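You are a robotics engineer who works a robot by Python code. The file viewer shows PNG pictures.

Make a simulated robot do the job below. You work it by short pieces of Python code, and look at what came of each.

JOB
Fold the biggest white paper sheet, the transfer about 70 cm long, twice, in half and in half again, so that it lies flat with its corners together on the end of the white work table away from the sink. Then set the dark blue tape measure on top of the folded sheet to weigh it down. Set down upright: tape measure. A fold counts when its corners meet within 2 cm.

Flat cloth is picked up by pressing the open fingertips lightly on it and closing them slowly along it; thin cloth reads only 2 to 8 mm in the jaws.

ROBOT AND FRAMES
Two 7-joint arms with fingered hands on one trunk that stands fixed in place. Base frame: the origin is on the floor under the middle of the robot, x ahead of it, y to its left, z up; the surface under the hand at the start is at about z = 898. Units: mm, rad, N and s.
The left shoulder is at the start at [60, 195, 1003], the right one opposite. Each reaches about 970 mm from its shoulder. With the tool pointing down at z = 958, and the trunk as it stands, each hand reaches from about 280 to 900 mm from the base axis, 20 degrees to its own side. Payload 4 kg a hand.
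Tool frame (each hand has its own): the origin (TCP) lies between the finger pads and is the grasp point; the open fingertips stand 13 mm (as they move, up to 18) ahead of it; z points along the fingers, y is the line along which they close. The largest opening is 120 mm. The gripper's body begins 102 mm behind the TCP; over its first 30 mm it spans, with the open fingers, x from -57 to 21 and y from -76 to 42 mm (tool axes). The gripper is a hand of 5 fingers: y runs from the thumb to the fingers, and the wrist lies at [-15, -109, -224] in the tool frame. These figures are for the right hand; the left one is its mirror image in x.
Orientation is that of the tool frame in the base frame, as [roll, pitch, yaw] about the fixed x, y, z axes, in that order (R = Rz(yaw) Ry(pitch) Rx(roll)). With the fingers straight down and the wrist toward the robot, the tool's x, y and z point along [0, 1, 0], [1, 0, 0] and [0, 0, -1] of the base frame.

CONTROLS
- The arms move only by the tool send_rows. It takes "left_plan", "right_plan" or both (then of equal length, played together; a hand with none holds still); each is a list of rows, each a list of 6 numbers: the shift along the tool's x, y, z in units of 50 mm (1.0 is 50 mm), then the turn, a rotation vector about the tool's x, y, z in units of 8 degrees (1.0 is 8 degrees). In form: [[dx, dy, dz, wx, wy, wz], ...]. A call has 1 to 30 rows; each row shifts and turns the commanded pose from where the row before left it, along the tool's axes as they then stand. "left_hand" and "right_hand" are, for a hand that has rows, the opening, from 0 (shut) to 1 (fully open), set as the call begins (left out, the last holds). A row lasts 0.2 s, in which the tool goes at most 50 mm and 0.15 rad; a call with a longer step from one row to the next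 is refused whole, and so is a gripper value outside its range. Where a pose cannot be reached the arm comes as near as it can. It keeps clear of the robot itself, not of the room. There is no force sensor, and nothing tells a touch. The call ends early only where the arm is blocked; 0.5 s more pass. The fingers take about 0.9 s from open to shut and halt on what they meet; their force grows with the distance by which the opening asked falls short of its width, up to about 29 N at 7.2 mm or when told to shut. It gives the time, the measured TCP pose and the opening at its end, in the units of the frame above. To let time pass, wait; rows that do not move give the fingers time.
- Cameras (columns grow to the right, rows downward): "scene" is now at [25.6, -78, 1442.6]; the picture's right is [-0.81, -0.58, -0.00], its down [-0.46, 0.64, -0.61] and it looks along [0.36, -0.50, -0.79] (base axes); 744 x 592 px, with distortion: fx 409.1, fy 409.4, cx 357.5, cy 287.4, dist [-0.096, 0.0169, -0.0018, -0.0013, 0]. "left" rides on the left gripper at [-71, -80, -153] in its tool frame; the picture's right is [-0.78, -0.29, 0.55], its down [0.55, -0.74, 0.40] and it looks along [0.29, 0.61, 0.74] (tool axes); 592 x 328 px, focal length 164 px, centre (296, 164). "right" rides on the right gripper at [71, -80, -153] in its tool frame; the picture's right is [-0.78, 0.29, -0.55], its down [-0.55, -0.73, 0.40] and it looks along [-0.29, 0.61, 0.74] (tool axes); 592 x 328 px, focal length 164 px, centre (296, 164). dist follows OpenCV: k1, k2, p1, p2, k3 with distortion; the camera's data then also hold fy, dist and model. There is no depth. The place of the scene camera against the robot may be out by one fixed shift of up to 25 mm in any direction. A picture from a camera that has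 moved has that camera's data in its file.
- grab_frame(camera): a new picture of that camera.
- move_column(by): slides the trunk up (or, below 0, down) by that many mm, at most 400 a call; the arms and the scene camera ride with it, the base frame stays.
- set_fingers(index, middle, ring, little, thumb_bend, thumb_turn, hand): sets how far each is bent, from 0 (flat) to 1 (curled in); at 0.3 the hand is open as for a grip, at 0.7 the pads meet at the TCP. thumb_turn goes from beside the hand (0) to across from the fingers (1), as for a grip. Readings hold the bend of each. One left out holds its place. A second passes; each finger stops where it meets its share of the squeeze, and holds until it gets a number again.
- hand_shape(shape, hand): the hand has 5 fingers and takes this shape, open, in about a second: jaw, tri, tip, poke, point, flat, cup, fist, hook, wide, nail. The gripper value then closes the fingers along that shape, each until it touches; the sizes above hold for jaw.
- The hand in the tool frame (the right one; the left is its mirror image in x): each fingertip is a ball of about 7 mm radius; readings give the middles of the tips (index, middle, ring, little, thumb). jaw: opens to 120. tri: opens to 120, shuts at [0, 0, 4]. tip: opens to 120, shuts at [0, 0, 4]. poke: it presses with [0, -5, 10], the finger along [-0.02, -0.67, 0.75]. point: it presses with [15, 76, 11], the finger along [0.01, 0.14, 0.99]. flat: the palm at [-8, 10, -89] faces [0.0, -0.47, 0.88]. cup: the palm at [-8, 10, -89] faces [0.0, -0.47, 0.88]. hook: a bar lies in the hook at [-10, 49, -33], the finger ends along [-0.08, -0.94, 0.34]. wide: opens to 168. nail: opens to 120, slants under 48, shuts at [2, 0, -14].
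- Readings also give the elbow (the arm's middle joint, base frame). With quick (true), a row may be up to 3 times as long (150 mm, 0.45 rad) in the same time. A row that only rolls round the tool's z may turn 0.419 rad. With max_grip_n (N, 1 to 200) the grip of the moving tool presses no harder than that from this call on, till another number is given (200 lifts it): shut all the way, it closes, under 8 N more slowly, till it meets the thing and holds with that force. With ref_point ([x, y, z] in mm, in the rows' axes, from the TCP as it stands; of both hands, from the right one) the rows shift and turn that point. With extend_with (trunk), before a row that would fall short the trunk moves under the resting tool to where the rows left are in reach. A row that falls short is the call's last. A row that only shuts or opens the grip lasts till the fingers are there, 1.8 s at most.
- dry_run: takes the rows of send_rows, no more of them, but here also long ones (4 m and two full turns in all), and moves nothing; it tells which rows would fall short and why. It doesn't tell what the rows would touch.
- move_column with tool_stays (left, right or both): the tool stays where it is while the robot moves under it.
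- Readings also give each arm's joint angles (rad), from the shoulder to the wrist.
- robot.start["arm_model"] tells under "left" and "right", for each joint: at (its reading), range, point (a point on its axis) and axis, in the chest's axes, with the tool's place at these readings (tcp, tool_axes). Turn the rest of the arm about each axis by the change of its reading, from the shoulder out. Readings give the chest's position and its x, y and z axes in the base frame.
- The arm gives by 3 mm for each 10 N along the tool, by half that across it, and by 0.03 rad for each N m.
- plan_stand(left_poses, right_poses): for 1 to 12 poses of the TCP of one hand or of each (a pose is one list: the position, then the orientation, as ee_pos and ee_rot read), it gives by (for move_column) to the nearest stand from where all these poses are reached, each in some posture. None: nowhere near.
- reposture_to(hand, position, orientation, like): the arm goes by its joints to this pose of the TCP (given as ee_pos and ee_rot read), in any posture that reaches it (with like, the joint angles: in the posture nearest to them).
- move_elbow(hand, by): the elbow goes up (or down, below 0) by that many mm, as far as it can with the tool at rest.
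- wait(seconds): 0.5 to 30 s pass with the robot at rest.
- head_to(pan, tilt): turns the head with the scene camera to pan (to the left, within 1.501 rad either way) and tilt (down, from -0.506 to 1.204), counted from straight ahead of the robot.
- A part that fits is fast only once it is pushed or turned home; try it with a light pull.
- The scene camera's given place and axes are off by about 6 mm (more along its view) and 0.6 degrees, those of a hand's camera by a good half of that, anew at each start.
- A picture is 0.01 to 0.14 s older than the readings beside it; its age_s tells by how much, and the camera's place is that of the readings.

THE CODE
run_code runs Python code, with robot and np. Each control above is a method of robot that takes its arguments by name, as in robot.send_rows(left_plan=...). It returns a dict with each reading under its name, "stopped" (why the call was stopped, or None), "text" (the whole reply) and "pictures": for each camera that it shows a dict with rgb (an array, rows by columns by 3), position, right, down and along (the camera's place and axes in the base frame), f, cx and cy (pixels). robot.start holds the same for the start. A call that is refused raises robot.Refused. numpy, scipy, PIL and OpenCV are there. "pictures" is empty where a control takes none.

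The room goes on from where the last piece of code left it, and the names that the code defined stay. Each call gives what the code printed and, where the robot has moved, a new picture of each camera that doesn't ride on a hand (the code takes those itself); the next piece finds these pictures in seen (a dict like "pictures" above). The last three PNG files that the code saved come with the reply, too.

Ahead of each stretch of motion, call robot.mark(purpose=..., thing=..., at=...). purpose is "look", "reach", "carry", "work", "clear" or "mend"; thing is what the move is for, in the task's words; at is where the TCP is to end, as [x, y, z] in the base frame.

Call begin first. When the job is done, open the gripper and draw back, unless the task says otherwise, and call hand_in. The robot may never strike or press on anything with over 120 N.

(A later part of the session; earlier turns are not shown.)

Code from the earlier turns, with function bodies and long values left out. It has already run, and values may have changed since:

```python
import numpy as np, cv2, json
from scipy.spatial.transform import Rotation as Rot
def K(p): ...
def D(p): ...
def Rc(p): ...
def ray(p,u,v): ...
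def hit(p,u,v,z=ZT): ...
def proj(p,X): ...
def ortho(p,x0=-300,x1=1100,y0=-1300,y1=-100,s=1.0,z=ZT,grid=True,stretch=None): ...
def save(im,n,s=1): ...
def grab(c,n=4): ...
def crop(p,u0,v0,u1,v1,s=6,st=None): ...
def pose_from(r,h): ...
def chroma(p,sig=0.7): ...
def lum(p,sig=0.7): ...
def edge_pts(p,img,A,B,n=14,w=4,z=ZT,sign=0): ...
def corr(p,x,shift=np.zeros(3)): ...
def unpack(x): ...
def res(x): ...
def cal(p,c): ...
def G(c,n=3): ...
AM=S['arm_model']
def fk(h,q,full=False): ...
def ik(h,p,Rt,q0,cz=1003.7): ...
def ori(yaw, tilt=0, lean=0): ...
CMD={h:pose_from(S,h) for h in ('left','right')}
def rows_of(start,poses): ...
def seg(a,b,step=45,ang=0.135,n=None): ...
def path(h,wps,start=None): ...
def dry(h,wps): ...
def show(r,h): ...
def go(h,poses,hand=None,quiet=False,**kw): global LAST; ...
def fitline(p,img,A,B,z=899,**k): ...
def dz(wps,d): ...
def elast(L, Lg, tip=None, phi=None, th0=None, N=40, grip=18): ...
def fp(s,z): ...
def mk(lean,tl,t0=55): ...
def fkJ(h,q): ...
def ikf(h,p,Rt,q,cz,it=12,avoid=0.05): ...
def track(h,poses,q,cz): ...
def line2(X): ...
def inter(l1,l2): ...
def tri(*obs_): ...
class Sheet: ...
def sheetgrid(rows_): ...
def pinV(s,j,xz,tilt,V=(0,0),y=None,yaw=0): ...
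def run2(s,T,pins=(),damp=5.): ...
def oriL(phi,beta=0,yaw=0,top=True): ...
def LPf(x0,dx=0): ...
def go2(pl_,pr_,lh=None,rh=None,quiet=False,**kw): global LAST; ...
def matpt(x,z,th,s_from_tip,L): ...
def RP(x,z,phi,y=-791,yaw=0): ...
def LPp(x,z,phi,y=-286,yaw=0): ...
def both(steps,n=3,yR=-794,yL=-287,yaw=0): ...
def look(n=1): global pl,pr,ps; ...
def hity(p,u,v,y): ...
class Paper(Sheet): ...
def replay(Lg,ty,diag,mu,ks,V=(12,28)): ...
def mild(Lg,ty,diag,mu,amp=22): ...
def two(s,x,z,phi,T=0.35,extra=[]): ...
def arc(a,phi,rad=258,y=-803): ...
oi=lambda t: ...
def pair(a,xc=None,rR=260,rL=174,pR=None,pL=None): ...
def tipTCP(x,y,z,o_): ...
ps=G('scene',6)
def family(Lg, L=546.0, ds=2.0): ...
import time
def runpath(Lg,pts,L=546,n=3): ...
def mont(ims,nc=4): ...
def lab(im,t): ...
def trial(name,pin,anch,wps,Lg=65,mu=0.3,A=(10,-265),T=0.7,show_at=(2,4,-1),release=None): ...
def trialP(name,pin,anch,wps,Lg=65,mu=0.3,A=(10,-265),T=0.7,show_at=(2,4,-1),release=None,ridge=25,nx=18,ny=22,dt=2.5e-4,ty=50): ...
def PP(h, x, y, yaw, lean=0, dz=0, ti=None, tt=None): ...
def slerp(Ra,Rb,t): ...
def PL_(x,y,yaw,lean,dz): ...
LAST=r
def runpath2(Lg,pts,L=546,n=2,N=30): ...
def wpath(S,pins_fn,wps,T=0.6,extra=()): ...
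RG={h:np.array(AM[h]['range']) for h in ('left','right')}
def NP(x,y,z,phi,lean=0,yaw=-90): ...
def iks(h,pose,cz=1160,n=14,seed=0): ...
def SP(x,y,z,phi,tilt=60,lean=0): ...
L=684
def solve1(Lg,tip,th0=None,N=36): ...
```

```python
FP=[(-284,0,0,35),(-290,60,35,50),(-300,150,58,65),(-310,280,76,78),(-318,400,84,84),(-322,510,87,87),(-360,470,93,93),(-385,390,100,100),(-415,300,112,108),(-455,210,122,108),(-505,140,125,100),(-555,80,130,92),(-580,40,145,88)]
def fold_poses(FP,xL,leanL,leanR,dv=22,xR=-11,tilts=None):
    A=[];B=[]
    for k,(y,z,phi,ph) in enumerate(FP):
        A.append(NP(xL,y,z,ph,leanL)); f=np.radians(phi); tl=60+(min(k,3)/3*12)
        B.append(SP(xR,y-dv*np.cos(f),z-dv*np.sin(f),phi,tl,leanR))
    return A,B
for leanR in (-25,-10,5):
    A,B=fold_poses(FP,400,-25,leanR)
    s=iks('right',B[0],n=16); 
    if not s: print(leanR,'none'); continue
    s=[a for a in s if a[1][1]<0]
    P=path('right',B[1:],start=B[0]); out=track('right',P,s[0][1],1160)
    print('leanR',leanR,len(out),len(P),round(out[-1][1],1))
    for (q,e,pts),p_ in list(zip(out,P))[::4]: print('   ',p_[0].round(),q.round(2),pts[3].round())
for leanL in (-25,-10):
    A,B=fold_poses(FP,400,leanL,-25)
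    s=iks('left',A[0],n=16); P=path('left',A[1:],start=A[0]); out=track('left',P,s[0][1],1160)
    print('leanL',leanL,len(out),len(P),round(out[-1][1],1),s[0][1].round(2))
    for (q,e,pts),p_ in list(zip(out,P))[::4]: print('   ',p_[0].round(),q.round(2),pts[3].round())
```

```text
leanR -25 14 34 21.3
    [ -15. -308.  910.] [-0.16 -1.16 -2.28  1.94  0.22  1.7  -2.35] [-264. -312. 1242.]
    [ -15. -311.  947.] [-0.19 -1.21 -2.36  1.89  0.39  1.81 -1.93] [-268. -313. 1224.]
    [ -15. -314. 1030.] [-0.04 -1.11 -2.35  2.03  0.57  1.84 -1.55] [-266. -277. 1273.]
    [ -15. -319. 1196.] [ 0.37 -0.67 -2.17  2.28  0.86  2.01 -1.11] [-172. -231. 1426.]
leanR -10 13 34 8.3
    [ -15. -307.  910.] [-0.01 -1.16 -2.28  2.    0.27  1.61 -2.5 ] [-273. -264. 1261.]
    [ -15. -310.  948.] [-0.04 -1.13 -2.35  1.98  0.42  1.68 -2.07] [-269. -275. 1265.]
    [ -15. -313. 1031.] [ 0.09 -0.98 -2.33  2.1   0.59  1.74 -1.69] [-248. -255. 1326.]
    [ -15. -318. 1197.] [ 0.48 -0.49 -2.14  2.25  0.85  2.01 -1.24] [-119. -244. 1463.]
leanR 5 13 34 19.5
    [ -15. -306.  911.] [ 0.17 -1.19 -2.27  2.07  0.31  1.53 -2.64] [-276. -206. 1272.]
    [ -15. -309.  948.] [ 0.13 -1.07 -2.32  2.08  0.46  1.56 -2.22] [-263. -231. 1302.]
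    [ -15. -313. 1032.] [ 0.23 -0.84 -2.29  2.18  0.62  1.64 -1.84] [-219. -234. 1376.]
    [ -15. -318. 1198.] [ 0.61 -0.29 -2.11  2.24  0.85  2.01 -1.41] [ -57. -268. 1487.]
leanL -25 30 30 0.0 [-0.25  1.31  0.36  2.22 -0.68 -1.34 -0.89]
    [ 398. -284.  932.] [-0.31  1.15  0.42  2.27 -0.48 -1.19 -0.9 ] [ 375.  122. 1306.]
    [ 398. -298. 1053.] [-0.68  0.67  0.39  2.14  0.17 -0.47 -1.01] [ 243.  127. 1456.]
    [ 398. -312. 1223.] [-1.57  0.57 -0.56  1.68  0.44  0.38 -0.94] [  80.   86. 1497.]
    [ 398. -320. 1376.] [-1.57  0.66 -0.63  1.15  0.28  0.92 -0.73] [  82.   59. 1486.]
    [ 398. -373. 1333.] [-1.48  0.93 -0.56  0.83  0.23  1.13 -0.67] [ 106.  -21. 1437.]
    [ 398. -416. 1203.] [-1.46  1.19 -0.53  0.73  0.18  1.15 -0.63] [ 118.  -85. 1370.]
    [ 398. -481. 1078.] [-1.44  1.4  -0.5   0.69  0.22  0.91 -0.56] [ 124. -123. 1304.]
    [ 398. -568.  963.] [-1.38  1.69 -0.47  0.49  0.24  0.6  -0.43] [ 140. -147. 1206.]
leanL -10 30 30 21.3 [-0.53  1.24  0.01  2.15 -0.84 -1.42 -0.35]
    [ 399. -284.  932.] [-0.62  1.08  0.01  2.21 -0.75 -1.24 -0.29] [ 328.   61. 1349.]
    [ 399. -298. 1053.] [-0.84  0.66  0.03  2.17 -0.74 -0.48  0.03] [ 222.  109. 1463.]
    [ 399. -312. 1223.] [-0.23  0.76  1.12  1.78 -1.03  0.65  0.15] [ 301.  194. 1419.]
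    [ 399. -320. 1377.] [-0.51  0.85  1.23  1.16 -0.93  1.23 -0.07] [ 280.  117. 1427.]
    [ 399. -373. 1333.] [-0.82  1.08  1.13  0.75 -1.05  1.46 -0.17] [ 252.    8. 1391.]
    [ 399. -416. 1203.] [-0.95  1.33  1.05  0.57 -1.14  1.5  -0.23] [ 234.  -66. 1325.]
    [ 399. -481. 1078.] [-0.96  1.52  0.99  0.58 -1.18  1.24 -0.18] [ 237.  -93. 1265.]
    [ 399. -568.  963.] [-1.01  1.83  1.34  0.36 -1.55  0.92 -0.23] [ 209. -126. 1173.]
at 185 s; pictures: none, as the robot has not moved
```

```python
def fold_poses(FP,xL,leanL,leanR,dv=22,xR=-11,tm=72,dx=0):
    A=[];B=[]
    for k,(y,z,phi,ph) in enumerate(FP):
        s=min(k,4)/4; A.append(NP(xL+dx*s,y,z,ph,leanL)); f=np.radians(phi); tl=60+min(k,3)/3*(tm-60)
        B.append(SP(xR+dx*s,y-dv*np.cos(f),z-dv*np.sin(f),phi,tl,leanR))
    return A,B
res=[]
for leanR in (-20,0,15,30):
    A,B=fold_poses(FP,400,-25,leanR); s=[a for a in iks('right',B[0],n=20) if a[1][1]<0]
    if not s: print(leanR,'none'); continue
    for tm in (45,60,90,115):
        for dx in (0,70):
            A,B=fold_poses(FP,400,-25,leanR,tm=tm,dx=dx); P=path('right',B[1:],start=B[0]); out=track('right',P,s[0][1],1160)
            Q=np.array([o[0] for o in out]); mg=np.minimum(Q-RG['right'][:,0],RG['right'][:,1]-Q)
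            print(leanR,tm,dx,len(out),len(P),'margin',mg.min().round(2),'joint',mg.min(0).argmin()+1,'z',P[len(out)-1][0][2].round(),'maxstep',np.abs(np.diff(Q,axis=0)).max().round(2))
```

```text
-20 45 0 13 34 margin 0.0 joint 6 z 1197.0 maxstep 0.14
-20 45 70 13 34 margin 0.0 joint 6 z 1197.0 maxstep 0.13
-20 60 0 12 33 margin 0.0 joint 6 z 1196.0 maxstep 0.14
-20 60 70 13 33 margin 0.0 joint 6 z 1236.0 maxstep 0.22
-20 90 0 14 34 margin 0.0 joint 6 z 1236.0 maxstep 0.19
-20 90 70 14 34 margin 0.0 joint 4 z 1236.0 maxstep 0.2
-20 115 0 17 36 margin 0.0 joint 6 z 1275.0 maxstep 0.3
-20 115 70 14 36 margin 0.0 joint 4 z 1156.0 maxstep 0.13
0 45 0 13 34 margin 0.0 joint 6 z 1198.0 maxstep 0.13
0 45 70 13 34 margin 0.0 joint 6 z 1198.0 maxstep 0.16
0 60 0 12 33 margin 0.0 joint 6 z 1198.0 maxstep 0.13
0 60 70 12 33 margin 0.0 joint 6 z 1198.0 maxstep 0.17
0 90 0 14 34 margin 0.0 joint 6 z 1237.0 maxstep 0.22
0 90 70 14 34 margin 0.0 joint 6 z 1237.0 maxstep 0.22
0 115 0 16 36 margin 0.0 joint 6 z 1237.0 maxstep 0.2
0 115 70 14 36 margin 0.0 joint 4 z 1157.0 maxstep 0.17
15 45 0 13 34 margin 0.0 joint 6 z 1199.0 maxstep 0.16
15 45 70 12 34 margin 0.0 joint 6 z 1160.0 maxstep 0.24
15 60 0 12 33 margin 0.0 joint 6 z 1199.0 maxstep 0.15
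15 60 70 12 33 margin 0.0 joint 6 z 1199.0 maxstep 0.23
15 90 0 13 34 margin 0.0 joint 6 z 1199.0 maxstep 0.19
15 90 70 13 34 margin 0.0 joint 6 z 1199.0 maxstep 0.25
15 115 0 16 36 margin 0.0 joint 6 z 1238.0 maxstep 0.22
15 115 70 13 36 margin 0.0 joint 4 z 1127.0 maxstep 0.18
30 45 0 12 34 margin 0.0 joint 6 z 1161.0 maxstep 0.22
30 45 70 12 34 margin 0.0 joint 6 z 1161.0 maxstep 0.39
30 60 0 12 33 margin 0.0 joint 6 z 1200.0 maxstep 0.21
30 60 70 11 33 margin 0.0 joint 6 z 1160.0 maxstep 0.32
30 90 0 13 34 margin 0.0 joint 6 z 1200.0 maxstep 0.23
30 90 70 12 34 margin 0.0 joint 6 z 1160.0 maxstep 0.31
30 115 0 15 36 margin 0.0 joint 6 z 1199.0 maxstep 0.23
30 115 70 12 36 margin 0.0 joint 4 z 1096.0 maxstep 0.2
at 185 s; pictures: none, as the robot has not moved
```

```python
t=time.time()
for lean,tilt in ((-20,75),(-20,100),(10,75),(10,100)):
    print('lean',lean,'tilt',tilt)
    for z in (520,440,360,280,200):
        row=[]
        for y in (-330,-380,-430,-480):
            s=iks('right',SP(-11,y,z,85 if z>250 else 70,tilt,lean),n=8)
            row.append(('%.2f %s'%(s[0][0],s[0][1].round(1).tolist()) if s else '-').ljust(52))
        print(z,' '.join(row))
print(time.time()-t)
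```

```text
lean -20 tilt 75
520 0.19 [1.3, -1.0, -1.1, 2.1, 1.2, 1.8, -0.1]          0.19 [1.2, -0.9, -1.1, 2.1, 1.2, 1.8, -0.1]          0.20 [1.1, -0.8, -1.2, 2.4, -2.0, -1.7, 2.6]         0.18 [1.0, -0.6, -1.3, 2.3, -1.9, -1.8, 2.6]        
440 0.15 [1.2, -0.9, -1.3, 2.2, 1.0, 1.9, -0.3]          0.16 [1.0, -0.8, -1.3, 2.2, 1.1, 1.8, -0.4]          -                                                    -                                                   
360 0.12 [0.9, -0.8, -1.7, 2.3, 0.9, 1.9, -0.7]          0.15 [0.7, -0.7, -1.7, 2.2, 1.0, 1.9, -0.7]          -                                                    -                                                   
280 0.24 [0.6, -0.9, -1.9, 2.3, 0.8, 1.8, -0.9]          -                                                    -                                                    -                                                   
200 0.27 [0.3, -1.1, -2.1, 2.2, 0.7, 1.7, -1.2]          -                                                    -                                                    -                                                   
lean -20 tilt 100
520 0.22 [1.7, -0.9, -1.1, 2.3, 1.3, 1.8, -0.1]          0.23 [1.7, -0.8, -1.1, 2.3, 1.4, 1.8, -0.2]          0.24 [1.6, -0.7, -1.0, 2.2, 1.5, 1.8, -0.3]          0.24 [1.5, -0.5, -1.0, 2.2, 1.7, 1.8, -0.3]         
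440 0.15 [1.5, -0.9, -1.4, 2.4, 1.2, 1.8, -0.4]          0.18 [1.4, -0.7, -1.3, 2.4, 1.3, 1.8, -0.5]          0.20 [1.3, -0.6, -1.3, 2.3, 1.5, 1.8, -0.6]          0.16 [1.2, -0.4, -1.3, 2.3, 1.6, 1.8, -0.6]         
360 0.11 [1.1, -0.7, -1.8, 2.5, 1.1, 1.8, -0.8]          0.14 [1.0, -0.7, -1.8, 2.4, 1.2, 1.8, -0.9]          0.01 [-2.2, 0.8, 1.5, 2.4, 1.3, 1.6, -0.8]           -                                                   
280 0.14 [0.8, -0.9, -2.1, 2.4, 0.9, 1.7, -1.1]          0.17 [0.6, -0.9, -2.1, 2.4, 1.1, 1.7, -1.1]          -                                                    -                                                   
200 0.26 [0.4, -1.2, -2.3, 2.3, 0.8, 1.7, -1.4]          -                                                    -                                                    -                                                   
lean 10 tilt 75
520 0.27 [1.3, -1.1, -1.1, 2.2, -2.4, -1.7, 2.7]         0.31 [1.2, -1.0, -1.1, 2.1, -2.4, -1.6, 2.7]         0.34 [1.1, -0.9, -1.1, 2.1, -2.3, -1.6, 2.7]         0.13 [1.3, -0.5, -1.0, 1.7, 1.2, 1.9, -0.3]         
440 0.24 [1.3, -1.1, -1.2, 2.3, -2.6, -1.6, 2.5]         0.27 [1.2, -0.9, -1.2, 2.3, -2.4, -1.6, 2.4]         0.30 [1.2, -0.7, -1.3, 2.2, -2.3, -1.7, 2.3]         0.17 [1.2, -0.4, -1.3, 2.2, -2.1, -1.8, 2.2]        
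360 0.14 [1.2, -1.1, -1.5, 2.4, -2.7, -1.5, 2.4]         0.18 [1.1, -1.0, -1.4, 2.4, -2.6, -1.5, 2.3]         0.23 [1.0, -0.8, -1.5, 2.3, -2.4, -1.5, 2.2]         0.27 [0.9, -0.4, -1.6, 2.3, -2.2, -1.7, 2.0]        
280 0.03 [1.1, -1.1, -1.7, 2.5, -2.8, -1.4, 2.2]         0.14 [0.9, -1.0, -1.7, 2.4, -2.7, -1.4, 2.2]         0.19 [0.8, -0.9, -1.7, 2.4, -2.5, -1.4, 2.1]         0.26 [0.6, -0.8, -1.7, 2.3, -2.4, -1.3, 2.1]        
200 -                                                    -                                                    -                                                    -                                                   
lean 10 tilt 100
520 0.21 [1.8, -0.9, -0.9, 2.0, 1.1, 1.8, -0.2]          0.24 [1.8, -0.8, -0.9, 2.0, 1.2, 1.8, -0.3]          0.27 [1.8, -0.7, -0.8, 2.0, 1.3, 1.7, -0.3]          0.31 [1.8, -0.6, -0.8, 1.9, 1.4, 1.7, -0.3]         
440 0.20 [1.8, -0.8, -1.1, 2.2, 1.0, 1.8, -0.5]          0.23 [1.8, -0.7, -1.0, 2.2, 1.2, 1.8, -0.6]          0.26 [1.8, -0.6, -0.9, 2.2, 1.3, 1.8, -0.6]          0.28 [1.8, -0.5, -0.9, 2.1, 1.4, 1.7, -0.6]         
360 0.18 [1.7, -0.6, -1.3, 2.3, 1.0, 1.8, -0.9]          0.19 [1.6, -0.5, -1.2, 2.3, 1.1, 1.8, -0.9]          0.18 [1.7, -0.3, -1.1, 2.3, 1.3, 1.8, -0.9]          0.19 [1.7, -0.2, -1.0, 2.2, 1.4, 1.8, -0.9]         
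280 0.16 [1.2, -0.5, -1.8, 2.4, 0.9, 1.7, -1.2]          -                                                    -                                                    -                                                   
200 0.18 [0.8, -0.9, -2.1, 2.4, 0.8, 1.5, -1.5]          0.17 [0.9, -1.2, -1.8, 2.4, 0.7, 1.2, -1.2]          0.02 [0.8, -1.5, -1.6, 2.4, 0.6, 0.9, -1.0]          -                                                   
13.5966956615448
at 185 s; pictures: none, as the robot has not moved
```

```python
def Rz2(a): a=np.radians(a); return np.array([[np.cos(a),-np.sin(a)],[np.sin(a),np.cos(a)]])
TIr,TTr=np.array([0.7,67.6,4.7]),np.array([0.3,-66.5,0.2])
def PR_(x,y,yaw,lean,dz): return PP('right',x,y,yaw,lean,dz=dz,ti=TIr,tt=TTr)
C0=np.array([258.5,-645.]); off=np.array([35.,0]); YAW0=-70
ths=np.linspace(0,88.7,13); cx=np.interp(ths,[0,20,45,70,88.7],[258.5,310,345,345,338.5]); cy=np.interp(ths,[0,20,45,70,88.7],[-645,-660,-655,-605,-551.5])
def rotposes(dz): return [PR_(*(np.array([a,b])+Rz2(t)@off),YAW0+t,0,dz) for t,a,b in zip(ths,cx,cy)]
RO=rotposes(-3)
pre=PR_(*(C0+off),YAW0,0,45)
wr=[(np.array([-20,-785,1010.]),slerp(CMD['right'][1],pre[1],0.2)),(np.array([120,-730,1030.]),slerp(CMD['right'][1],pre[1],0.55)),pre]
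P=path('right',[w+(48,0.145) for w in wr]); print(len(P))
r=dry('right',P[1::2]+[pre]+RO[::2])
qR=np.array(LAST['right_joint angles']); out=track('right',P+RO,qR,1150); print(len(out),len(P+RO)); print([o[0].round(1).tolist() for o in out[::4]])
# the two-handed fold on the turned sheet
for lean in (30,40):
  for yR in (-670,-700):
    LEAN=lean; st=[(5,0,32),(117,0,32),(165,100,60),(240,200,78),(330,260,90),(430,270,102),(530,235,108),(630,170,106),(710,110,102),(755,65,98),(775,30,92)]
    B=[RP(*s,y=yR) for s in st]; s=[a for a in iks('right',B[0],cz=1150,n=16) if a[1][1]<0 and a[1][5]>0]
    Pq=path('right',B[1:],start=B[0]); out=track('right',Pq,s[0][1],1150); print(lean,yR,round(s[0][0],2),len(out),len(Pq),Pq[len(out)-1][0].round(),out[-1][0].round(2),round(out[-1][1],1))
LEAN=30
```

```text
11
right hand would fall short: row 11, 12, 13 (row 11: joint 7 at its end (1 is at the shoulder); short by 25.0 mm and 0.192 rad; another posture of the arm reaches the last pose; with extend_with the robot looks for a place from which the rows are in reach)
right fingertips at the last pose, as now bent (base frame): [[363.0, -508.0, 902.0], [333.0, -527.0, 962.0], [335.0, -543.0, 971.0], [338.0, -556.0, 978.0], [315.0, -525.0, 901.0]]
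19 24
[[-0.4, -1.2, -1.8, 1.3, 0.7, 1.1, -2.3], [-0.1, -0.8, -1.6, 1.9, 1.2, 0.5, -2.3], [-0.5, -1.0, -1.3, 2.1, 1.2, -0.7, -2.1], [-0.9, -0.9, -1.5, 2.0, 1.1, -0.9, -1.9], [-1.0, -1.0, -1.6, 1.8, 1.5, -0.7, -2.7]]
30 -670 0.08 28 28 [ 775. -668.  933.] [ 0.6   1.23  0.53  0.56 -1.26  0.62 -0.2 ] 0.0
30 -700 0.07 26 28 [ 733. -698.  990.] [ 0.53  1.31  0.97  0.16 -1.47  0.97 -0.59] 16.4
40 -670 0.03 3 28 [ 114. -667.  901.] [-0.25 -1.47 -1.82  1.86  0.82  0.84 -3.  ] 6.2
40 -700 0.03 28 28 [ 775. -697.  932.] [ 0.72  1.31  0.86  0.61 -1.88  0.65 -0.03] 0.0
at 185 s; pictures: scene
```

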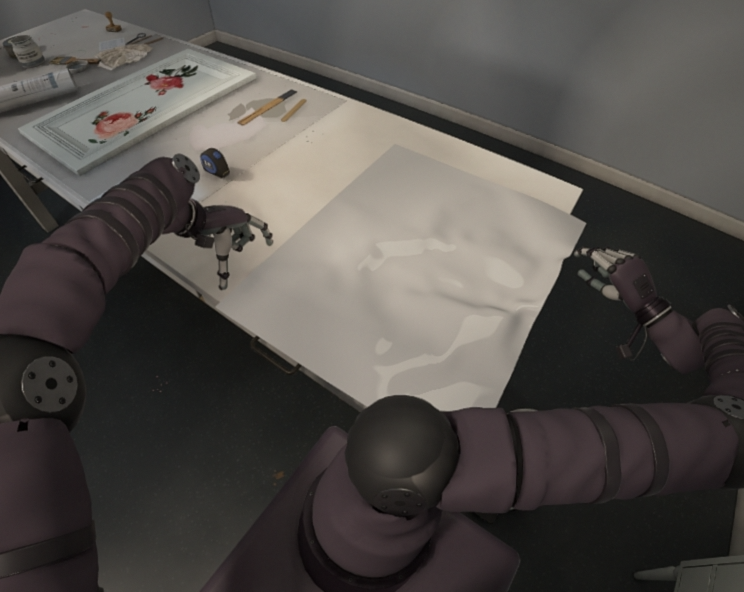

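```python
def via_joint(h,q0,q1,ts,cz=1150):
    out=[]
    for t_ in ts:
        a,b,J,pts=fkJ(h,q0+(q1-q0)*t_); out.append((a+[0.5,-1,cz],b))
    return out
YAW0=-35
def rotposes(dz,lean=12): return [PR_(*(np.array([a,b])+Rz2(t)@off),YAW0+t,lean,dz) for t,a,b in zip(ths,cx,cy)]
RO=rotposes(-3); pre=PR_(*(C0+off),YAW0,12,45)
s=[a for a in iks('right',pre,cz=1150,n=24) if a[1][5]>0]; s.sort(key=lambda a:np.abs(a[1]-qR).sum())
for a in s[:4]: print(round(a[0],2),a[1].round(2),a[2][3].round())
V=via_joint('right',qR,s[0][1],np.linspace(0,1,6))
for p_,o_ in V: print(p_.round(),'y',o_[:,1].round(2),'z',o_[:,2].round(2))
wr=[(np.array([-15,-795,995.]),V[1][1]),(np.array([55,-780,1025.]),V[2][1]),(np.array([150,-745,1025.]),V[3][1]),(np.array([235,-695,1000.]),V[4][1]),pre]
P=path('right',[w+(48,0.145) for w in wr]); print(len(P))
r=robot.dry_run(right_plan=rows_of(CMD['right'],P+[RO[0]]+RO[1:]))
print(r['text'])
out=track('right',P+RO,qR,1150); print(len(out),len(P+RO)); print([o[0].round(1).tolist() for o in out[::3]])
```

```text
0.54 [ 0.71  0.11 -0.35  2.03  1.09  0.03 -1.66] [ 107. -368. 1456.]
0.53 [ 0.76  0.11 -0.28  2.04  1.    0.01 -1.56] [ 106. -368. 1456.]
0.15 [-0.82 -1.32 -1.38  2.35 -2.22  1.15  0.75] [-144. -485. 1147.]
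0.25 [-0.71 -0.42 -1.81  2.3  -2.62  0.31  1.66] [ -31. -422. 1406.]
[ -39. -798.  947.] y [ 0.53 -0.01  0.85] z [ 0.73 -0.5  -0.46]
[ -35. -833. 1165.] y [ 0.59 -0.01  0.81] z [ 0.62 -0.64 -0.46]
[  62. -814. 1297.] y [ 0.68 -0.05  0.73] z [ 0.52 -0.67 -0.53]
[ 198. -780. 1288.] y [ 0.78 -0.17  0.6 ] z [ 0.39 -0.61 -0.69]
[ 291. -733. 1150.] y [ 0.85 -0.37  0.37] z [ 0.18 -0.46 -0.87]
[ 293. -645.  954.] y [ 0.82 -0.57  0.03] z [-0.09 -0.19 -0.98]
13
right hand would fall short: row 17, 18, 19, 20, 21, 22, 23, 24, 25, 26 (row 17: joint 7 at its end (1 is at the shoulder); short by 10.0 mm and 0.087 rad; another posture of the arm reaches the last pose; with extend_with the robot looks for a place from which the rows are in reach)
right fingertips at the last pose, as now bent (base frame): [[355.0, -497.0, 902.0], [331.0, -521.0, 962.0], [340.0, -532.0, 975.0], [348.0, -540.0, 985.0], [324.0, -537.0, 901.0]]
17 26
[[-0.4, -1.3, -1.8, 1.2, 0.7, 1.2, -2.4], [-0.2, -1.1, -1.7, 1.7, 0.9, 0.8, -2.7], [-0.2, -1.0, -1.5, 1.9, 1.1, 0.4, -2.8], [-0.4, -0.9, -1.4, 2.1, 1.2, -0.2, -2.7], [-0.8, -0.8, -1.5, 2.0, 1.4, -0.6, -2.6], [-0.9, -0.8, -1.7, 1.9, 1.5, -0.5, -2.9]]
at 185 s; pictures: scene
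```

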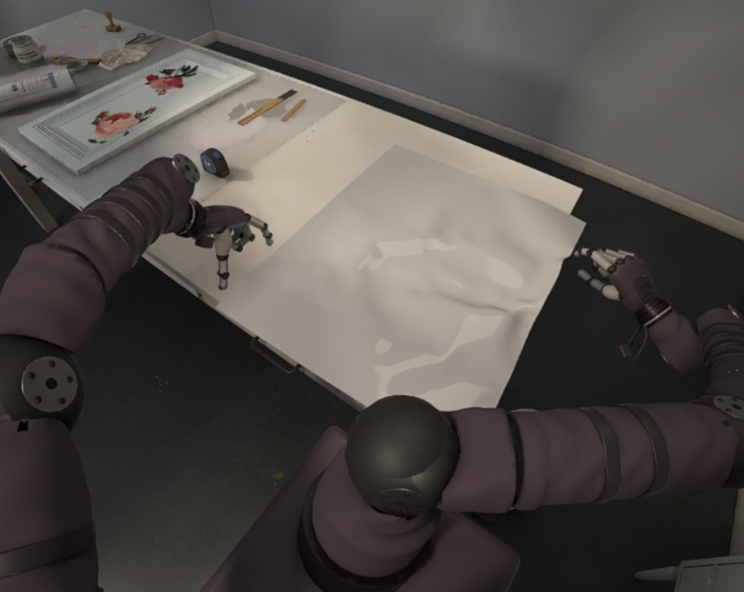

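```python
for YAW0,ln in ((-100,0),(-90,-10),(-110,0)):
    RO=rotposes(-3,ln); pre=PR_(*(C0+off),YAW0,ln,45); Ra=CMD['right'][1]
    wr=[(np.array([-15,-790,1005.]),slerp(Ra,pre[1],0.2)),(np.array([130,-740,1030.]),slerp(Ra,pre[1],0.6)),pre]
    P=path('right',[w+(48,0.145) for w in wr])
    pg=RP(-35,25,32,y=-665)
    back=path('right',[(RO[-1][0]+[-20,-5,50],RO[-1][1]),(np.array([120,-640,1020.]),slerp(RO[-1][1],pg[1],0.55)),(np.array([-30,-660,985.]),slerp(RO[-1][1],pg[1],0.9)),pg],start=RO[-1])
    out=track('right',P+RO+back,qR,1150); print(YAW0,ln,len(P),len(out),len(P+RO+back)); print([o[0].round(1).tolist() for o in out[::4]+[out[-1]]])
    r=robot.dry_run(right_plan=rows_of(CMD['right'],(P[1::2]+[pre]+RO[::2]+back[1::2]+[pg]))); print(r['text'][:260])
```

```text
-100 0 13 10 40
[[-0.4, -1.2, -1.8, 1.2, 0.7, 1.2, -2.3], [-0.1, -1.0, -1.6, 1.8, 1.2, 0.5, -2.5], [0.0, -0.1, -1.6, 2.2, 2.6, 0.5, -2.8], [0.2, -0.0, -1.3, 2.3, 2.9, 0.4, -3.0]]
every row is in reach
right fingertips at the last pose, as now bent (base frame): [[-21.0, -664.0, 945.0], [-86.0, -641.0, 948.0], [-102.0, -650.0, 954.0], [-113.0, -657.0, 960.0], [-49.0, -664.0, 902.0]]
-90 -10 13 12 40
[[-0.4, -1.3, -1.8, 1.2, 0.7, 1.2, -2.3], [-0.2, -0.9, -1.7, 1.8, 1.1, 0.6, -2.3], [-0.1, -0.4, -1.7, 2.1, 2.2, 0.4, -2.8], [-1.1, -0.1, -2.4, 2.3, 2.9, 0.3, -3.0]]
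right hand would fall short: row 13, 14, 15, 16, 17, 18, 19, 20, 21, 22 (row 13: joint 2, 7 at its end (1 is at the shoulder); short by 17.0 mm and 0.122 rad; another posture of the arm reaches the last pose; with extend_with the robot looks for a place from w
-110 0 15 7 42
[[-0.4, -1.3, -1.8, 1.2, 0.7, 1.2, -2.3], [-0.1, -1.0, -1.6, 1.8, 1.2, 0.5, -2.5], [-0.1, -0.8, -1.7, 2.0, 2.0, 0.5, -3.0]]
every row is in reach
right fingertips at the last pose, as now bent (base frame): [[-21.0, -664.0, 945.0], [-86.0, -641.0, 948.0], [-102.0, -649.0, 954.0], [-113.0, -657.0, 960.0], [-49.0, -664.0, 902.0]]
at 185 s; pictures: scene
```

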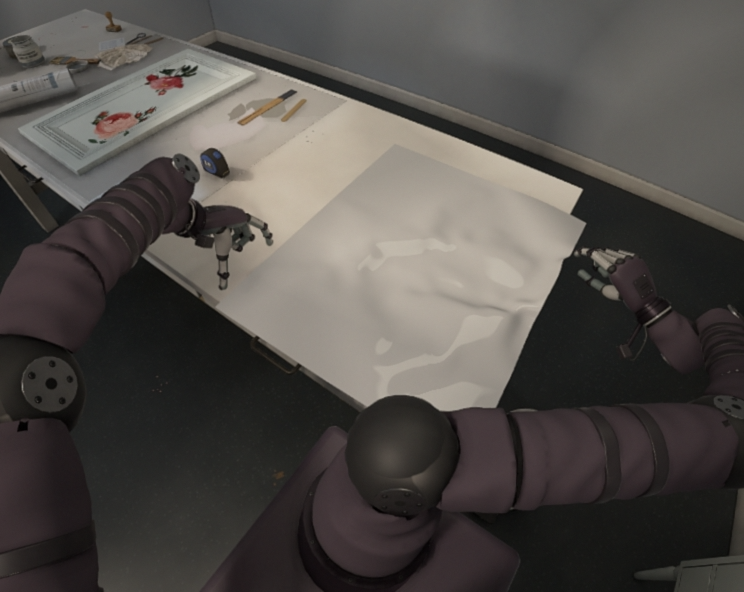

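```python
YAW0,ln=-100,0
pre=PR_(*(C0+off),YAW0,ln,45); Ra=CMD['right'][1]
wr=[(np.array([-20,-790,1010.]),slerp(Ra,pre[1],0.2)),(np.array([130,-740,1030.]),slerp(Ra,pre[1],0.6)),pre]
P=path('right',[w+(48,0.145) for w in wr]); RO=rotposes(-3,ln)
r=robot.dry_run(right_plan=rows_of(CMD['right'],P+RO)); print(r['text'][:200])
if 'every row' in r['text']:
    robot.mark(purpose='reach',thing='white paper sheet: press on its middle',at=[293,-645,907])
    r=go('right',P,hand=1.0)
    ft=np.array(r['right_fingertips']); TIr,TTr=ft[0],ft[4]; err=np.array(r['right_ee_pos'])-CMD['right'][0]; print(TIr,TTr,err)
    if not r['stopped']:
        RO=rotposes(-2.5-err[2],ln)
        r=go('right',path('right',[(RO[0][0]+[0,0,10],RO[0][1],20),RO[0]+(6,)]))
        look(2)
```

```text
every row is in reach
right fingertips at the last pose, as now bent (base frame): [[364.0, -521.0, 902.0], [329.0, -523.0, 962.0], [322.0, -538.0, 972.0], [319.0, -550.0, 979.0], [314.0, -511.0, 901.
right t 189.3 pos [295.1, -642.9, 954.1] cmd [ 293.1 -644.3  953.9] rot err [ 0.11 -0.29  0.02] w 112.1 stopped None
  bend [0.3, 0.93, 0.95, 0.96, 0.2, 0.97] q [-1.061, -0.963, -1.422, 1.96, 1.159, -1.536, -1.401] elbow [-45.5, -514.7, 1252.5] chest z 1153.0
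  tips [[(283.3), (-708.2), (952.0)], [(288.9), (-632.8), (1009.9)], [(273.6), (-626.8), (1020.4)], [(261.6), (-623.3), (1027.3)], [(307.1), (-576.9), (951.4)]]
[-0.2 66.3  4.2] [  0.3 -67.1   0.6] [1.9827 1.3909 0.1698]
right t 190.5 pos [294.7, -645.0, 908.1] cmd [ 293.4 -645.3  906.2] rot err [ 0.31 -0.17  0.02] w 112.5 stopped None
  bend [0.3, 0.93, 0.95, 0.96, 0.2, 0.97] q [-1.096, -1.026, -1.52, 1.963, 1.077, -1.503, -1.358] elbow [-43.7, -524.4, 1230.8] chest z 1154.4
  tips [[(282.7), (-711.2), (905.2)], [(288.3), (-635.4), (964.0)], [(273.0), (-629.5), (974.4)], [(260.9), (-626.1), (981.4)], [(306.2), (-578.2), (905.4)]]
at 191 s; pictures: scene, h.png
```

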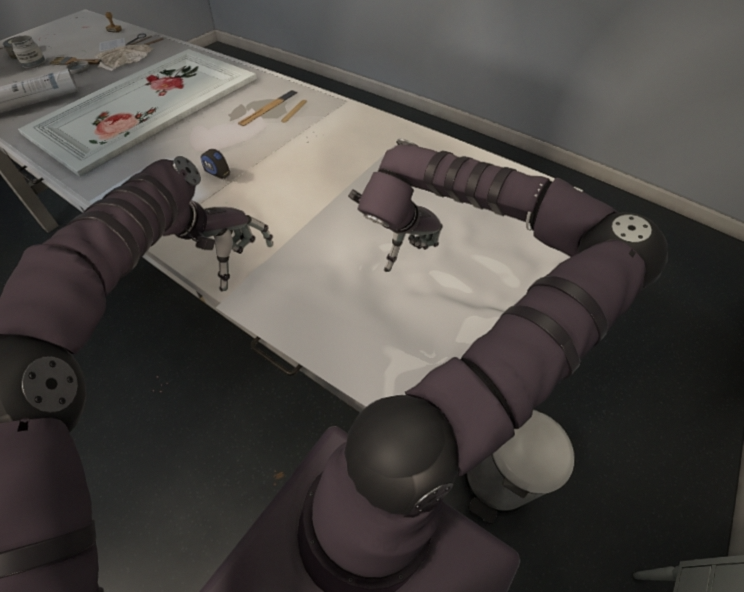

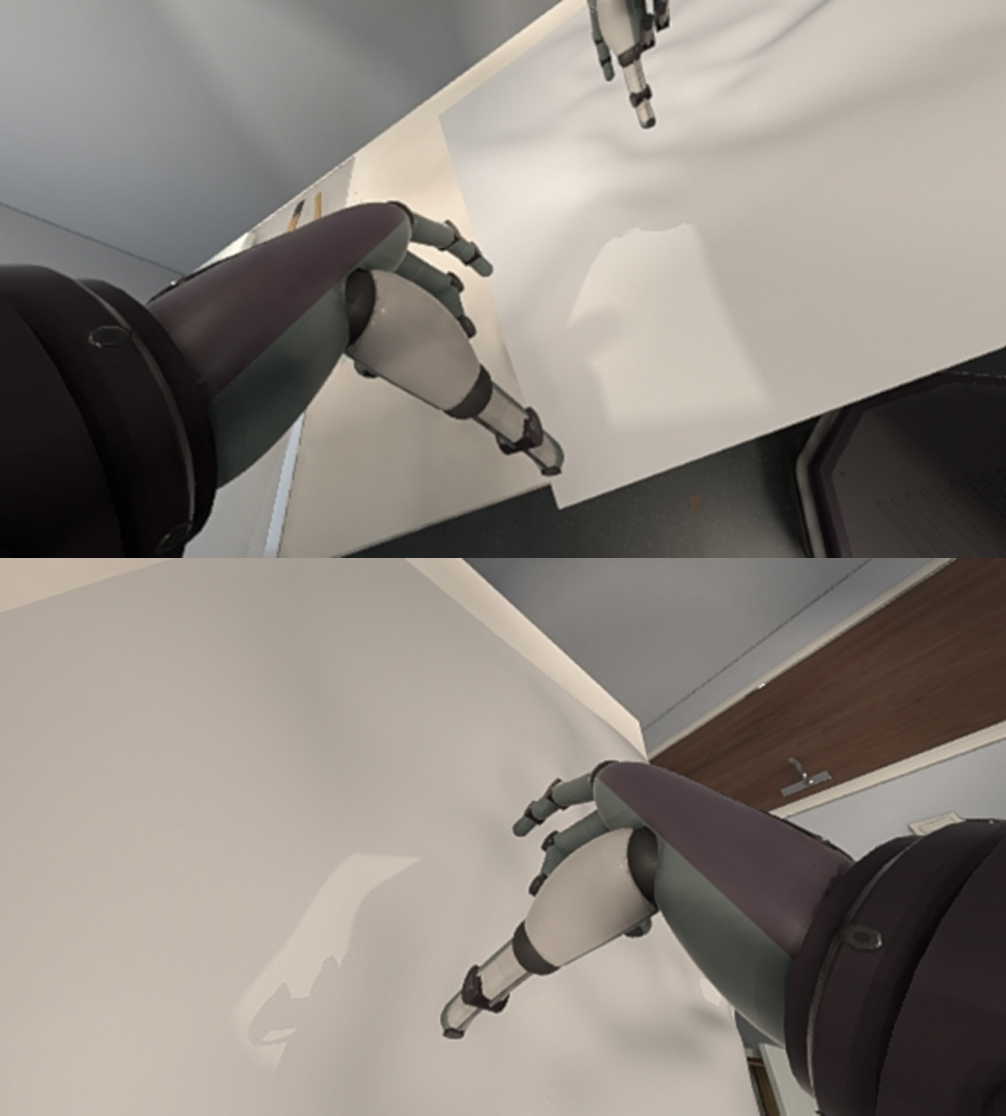

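```python
s_=np.linspace(0,1,19)[1:]; ths=88.7*(0.6*s_+0.4*(3*s_**2-2*s_**3))
cx=np.interp(ths,[0,20,45,70,88.7],[258.5,310,345,345,338.5]); cy=np.interp(ths,[0,20,45,70,88.7],[-645,-660,-655,-605,-551.5])
RO=rotposes(-3.3,0)
r=robot.dry_run(right_plan=rows_of(CMD['right'],RO)); print(r['text'][:100])
if 'every row' in r['text']:
    robot.mark(purpose='work',thing='white paper sheet: turn it a quarter turn on the table',at=[339,-516,906])
    go('right',RO)
    look(4)
    save(ortho(ps,-100,850,-1150,-200,1.2,stretch=(90,215)),'o.png')
```

```text
every row is in reach
right fingertips at the last pose, as now bent (base frame): [[406.0, -529.0, 
right t 196.4 pos [340.4, -516.5, 908.9] cmd [ 339.6 -516.6  905.6] rot err [ 0.31 -0.01  0.43] w 110.5 stopped None
  bend [0.31, 0.93, 0.95, 0.96, 0.35, 1.0] q [-0.845, -1.08, -1.506, 2.129, 1.578, -0.648, -3.002] elbow [-117.8, -493.1, 1223.6] chest z 1152.8
  tips [[(404.9), (-529.9), (905.4)], [(330.6), (-522.7), (964.7)], [(324.3), (-538.0), (975.2)], [(320.5), (-550.0), (982.0)], [(276.5), (-501.0), (906.6)]]
at 197 s; pictures: scene, h.png, o.png
```

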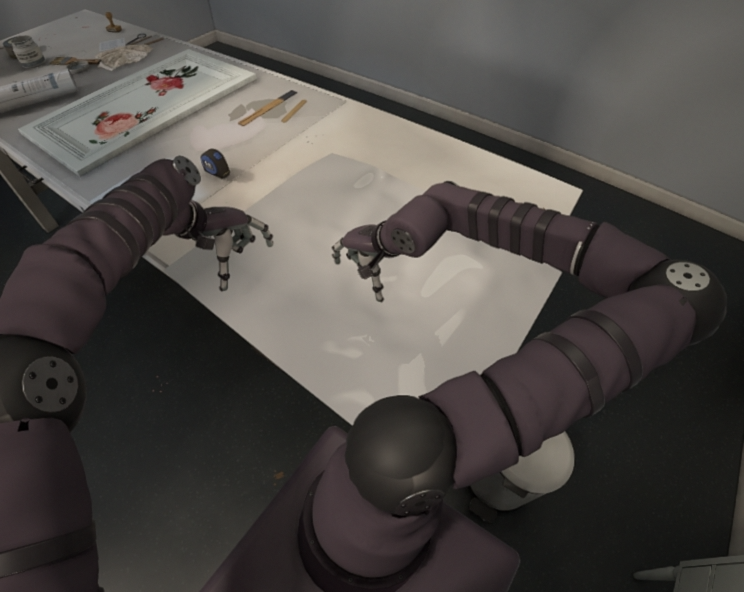

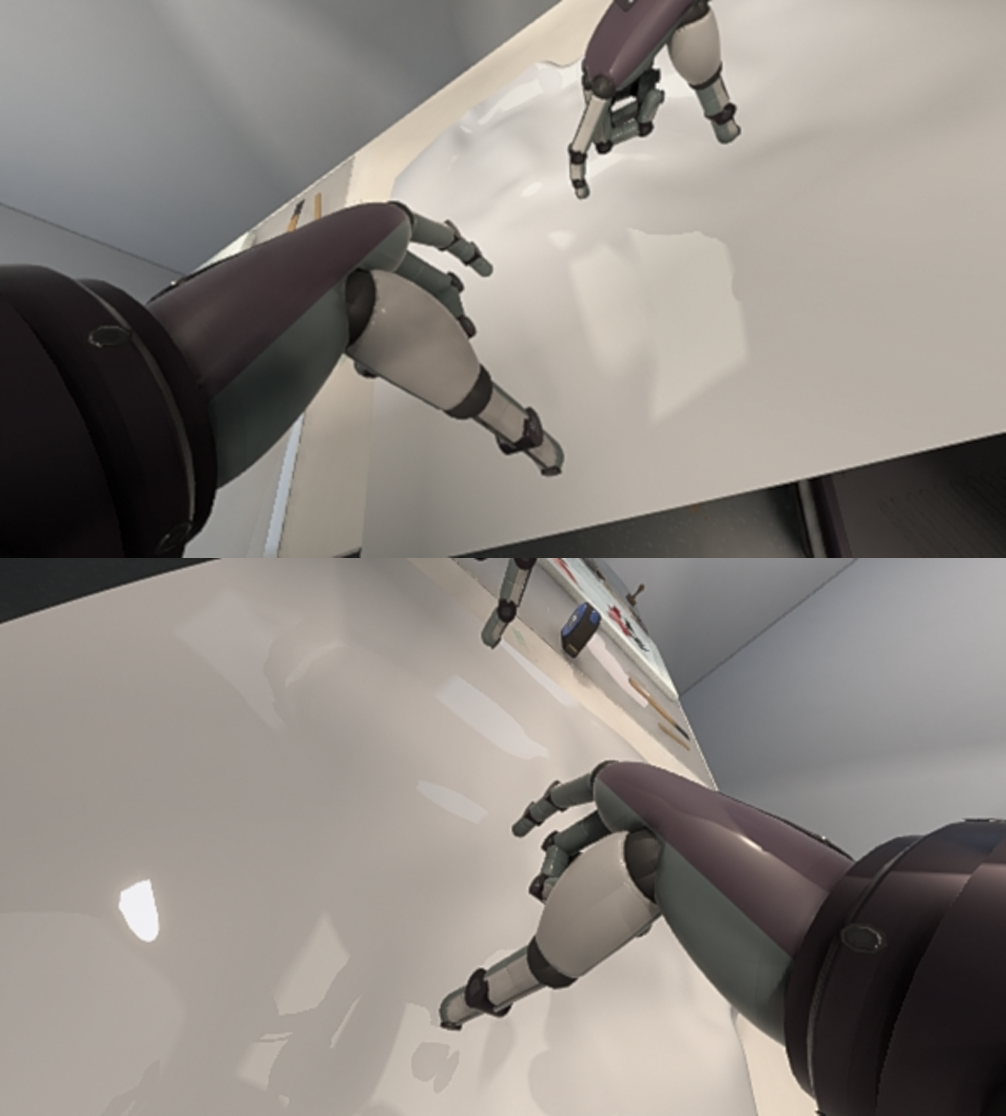

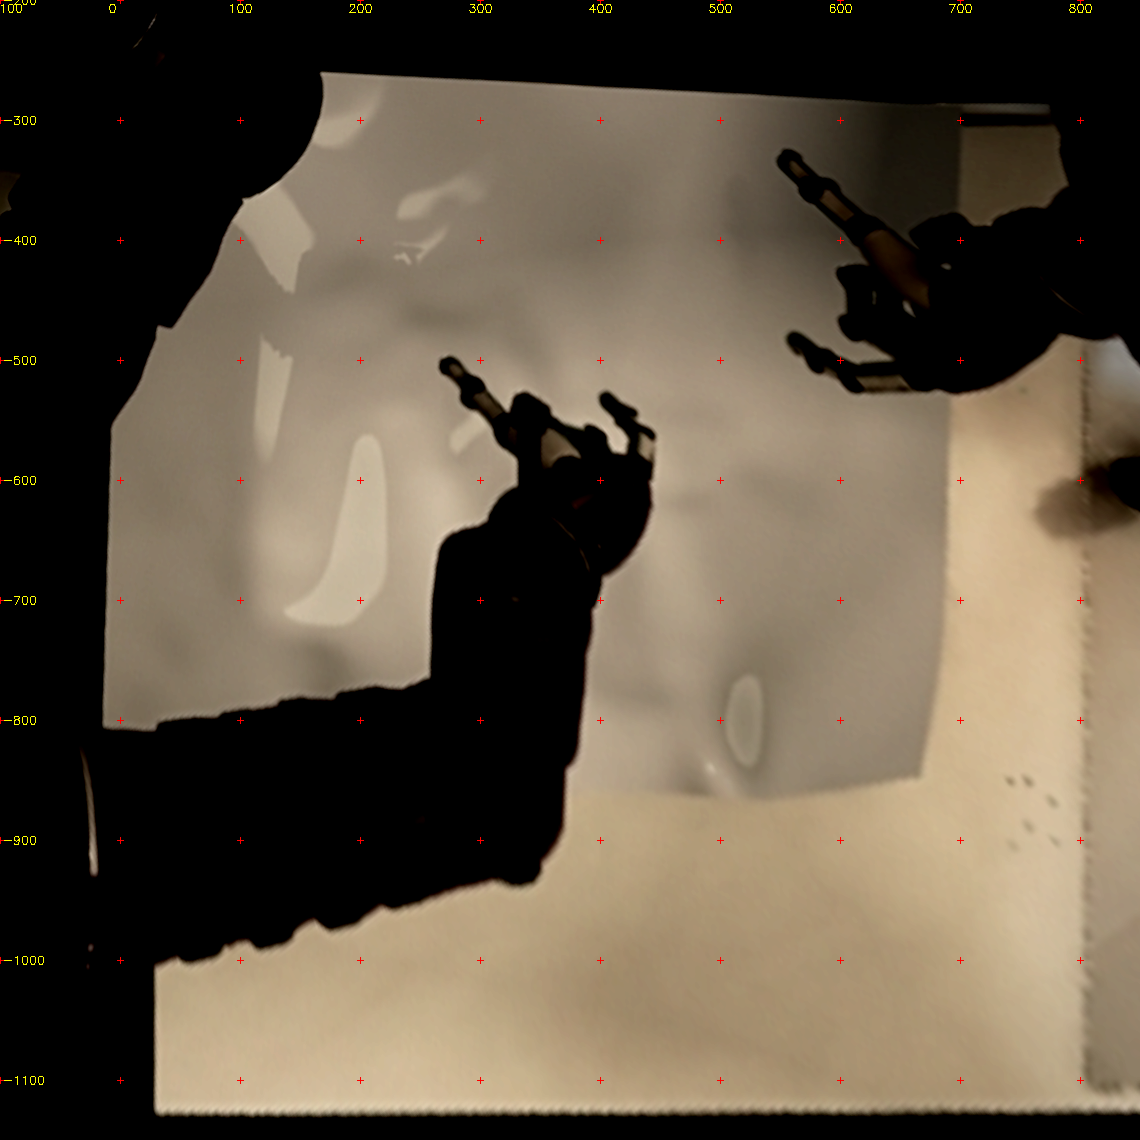

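```python
LEAN=30
pin=RP(6,0,32,y=-652,yaw=-3); pg=(pin[0]-42*pin[1][:,2],pin[1]); Ra=CMD['right'][1]
back=path('right',[(CMD['right'][0]+[-15,-10,45],Ra,25),(np.array([130,-620,1020.]),slerp(Ra,pg[1],0.55),48,0.145),(np.array([-25,-640,985.]),slerp(Ra,pg[1],0.9),48,0.145),pg+(30,)])
lp=PL_(500,-400,-91,3,-4.6)
PLs=[CMD['left']]*3+path('left',[PL_(501,-399,-91,3,10)+(20,),lp+(6,)])
r=robot.dry_run(right_plan=rows_of(CMD['right'],back)); print(len(back),r['text'][:100])
qR=np.array(LAST['right_joint angles']); out=track('right',back,qR,1150); print([o[0].round(1).tolist() for o in out[::3]+[out[-1]]],len(out))
if 'every row' in r['text']:
    robot.mark(purpose='reach',thing='white paper sheet: its short edge at the table end',at=[-30,-630,921])
    go2(PLs,back[:len(back)],rh=0.4) if False else None
    # lift first with the fingers as they are, close them part way on the way
    go2(PLs[:2],back[:2],quiet=True)
    go2(PLs[2:],back[2:],rh=0.4)
    look(4)
    save(ortho(ps,-100,850,-1150,-200,1.2,stretch=(90,215)),'o.png')
```

```text
14 right hand would fall short: row 1, 2, 3, 4, 5, 6, 7, 8, 9, 10, 11 (row 1: joint 7 at its end (1 is 
[[-0.8, -1.1, -1.4, 2.1, 1.6, -0.7, -3.0], [-0.8, -1.1, -1.4, 2.1, 1.6, -0.7, -3.0]] 1
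at 199 s; pictures: scene
```

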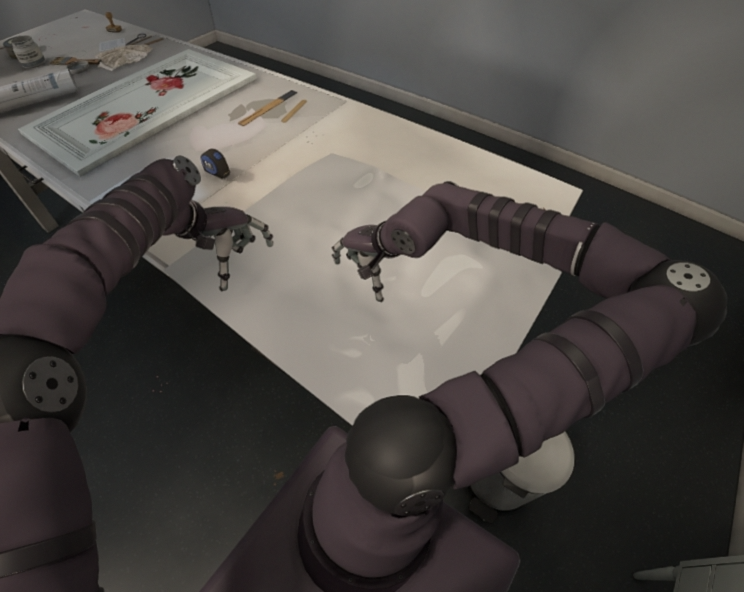

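```python
def yawed(o_,a): return Rot.from_euler('z',a,degrees=True).as_matrix()@o_
p0=CMD['right'][0]
for ya in (-20,-35):
    back=path('right',[(p0+[0,0,12],yawed(Ra,-1.5)),(p0+[-25,-25,60],yawed(Ra,-10),35),(np.array([150,-660,1020.]),yawed(slerp(Ra,pg[1],0.5),ya),48,0.145),(np.array([-20,-670,990.]),yawed(slerp(Ra,pg[1],0.9),ya*0.4),48,0.145),pg+(30,)])
    r=robot.dry_run(right_plan=rows_of(CMD['right'],back)); print(len(back),r['text'][:200])
    out=track('right',back,np.clip(qR,-2.99,3),1150); print([o[0].round(1).tolist() for o in out[::2]+[out[-1]]],len(out))
```

```text
15 right hand would fall short: row 6, 7, 8, 9, 10, 11, 12, 13, 14, 15 (row 6: joint 7 at its end (1 is at the shoulder); short by 30.0 mm and 0.087 rad; another posture of the arm reaches the last pose;
[[-0.8, -1.1, -1.5, 2.1, 1.6, -0.7, -3.0], [-0.7, -1.0, -1.3, 2.1, 1.7, -0.7, -2.9], [-0.4, -1.2, -1.2, 2.2, 1.6, -0.6, -3.0], [-0.4, -1.2, -1.2, 2.2, 1.6, -0.6, -3.0]] 5
16 every row is in reach
right fingertips at the last pose, as now bent (base frame): [[11.0, -630.0, 975.0], [-74.0, -603.0, 943.0], [-90.0, -611.0, 949.0], [-102.0, -618.0, 955.0], [-60.0, -623.0, 864.
[[-0.8, -1.1, -1.5, 2.1, 1.6, -0.7, -3.0], [-0.7, -1.0, -1.3, 2.1, 1.7, -0.7, -2.9], [-0.4, -1.1, -1.2, 2.2, 1.5, -0.6, -2.8], [-0.3, -1.2, -1.2, 2.3, 1.2, -0.5, -2.5], [-0.2, -1.3, -1.1, 2.4, 0.9, -0.5, -2.4], [0.1, -1.3, -1.4, 2.2, 0.8, 0.1, -2.5], [0.1, -1.4, -1.6, 1.9, 0.7, 0.7, -2.5], [0.0, -1.4, -1.7, 1.8, 0.6, 1.0, -2.6], [-0.0, -1.4, -1.8, 1.7, 0.6, 1.1, -2.6]] 16
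at 201 s; pictures: scene
```

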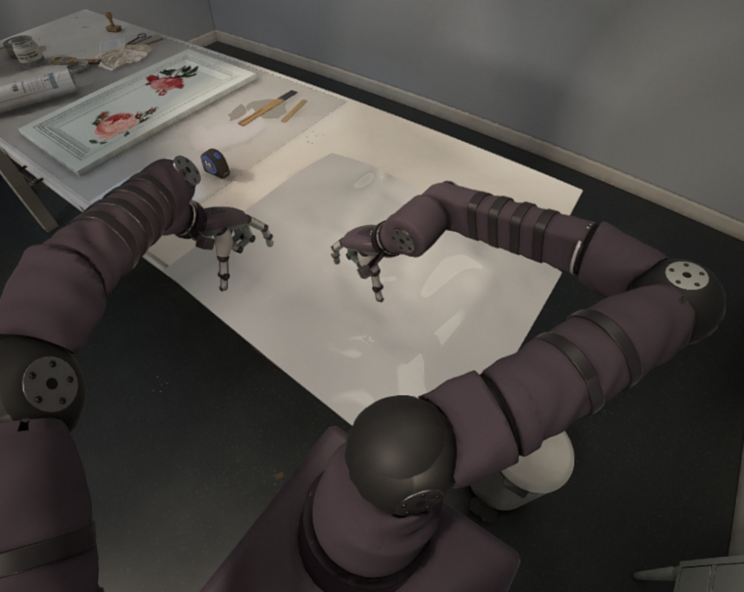

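```python
robot.mark(purpose='reach',thing='white paper sheet: its short edge at the table end',at=[-28,-627,921])
r=go('right',back[:3],quiet=True)
if not r['stopped']:
    go2(PLs[2:],back[3:],rh=0.4)
look(4)
save(ortho(ps,-100,850,-1150,-200,1.2,stretch=(90,215)),'o.png')
```

```text
left t 206.0 pos [502.3, -398.1, 908.8] cmd [ 500.6 -399.4  904.3] rot err [ 0.6   0.26 -0.29] w 112.4 stopped None
  bend [0.3, 0.93, 0.95, 0.96, 0.35, 1.0] q [-0.763, 1.386, 0.197, 0.89, 0.103, 0.679, -0.855] elbow [311.0, -28.4, 1264.4] chest z 1152.1
  tips [[(499.9), (-466.0), (905.5)], [(513.8), (-388.8), (963.9)], [(529.6), (-387.2), (973.3)], [(543.4), (-385.9), (980.5)], [(502.9), (-331.3), (906.6)]]
right t 206.0 pos [-27.3, -626.3, 921.1] cmd [ -26.9 -627.   920.3] rot err [0.08 0.09 0.29] w 49.4 stopped None
  bend [0.54, 0.93, 0.95, 0.96, 0.53, 1.0] q [-0.052, -1.347, -1.869, 1.712, 0.665, 1.196, -2.656] elbow [-282.9, -270.9, 1195.9] chest z 1152.1
  tips [[(-7.2), (-630.1), (945.2)], [(-74.5), (-602.9), (943.0)], [(-89.6), (-611.3), (949.7)], [(-102.4), (-617.6), (955.1)], [(-41.8), (-627.6), (892.7)]]
at 206 s; pictures: scene, h.png, o.png
```

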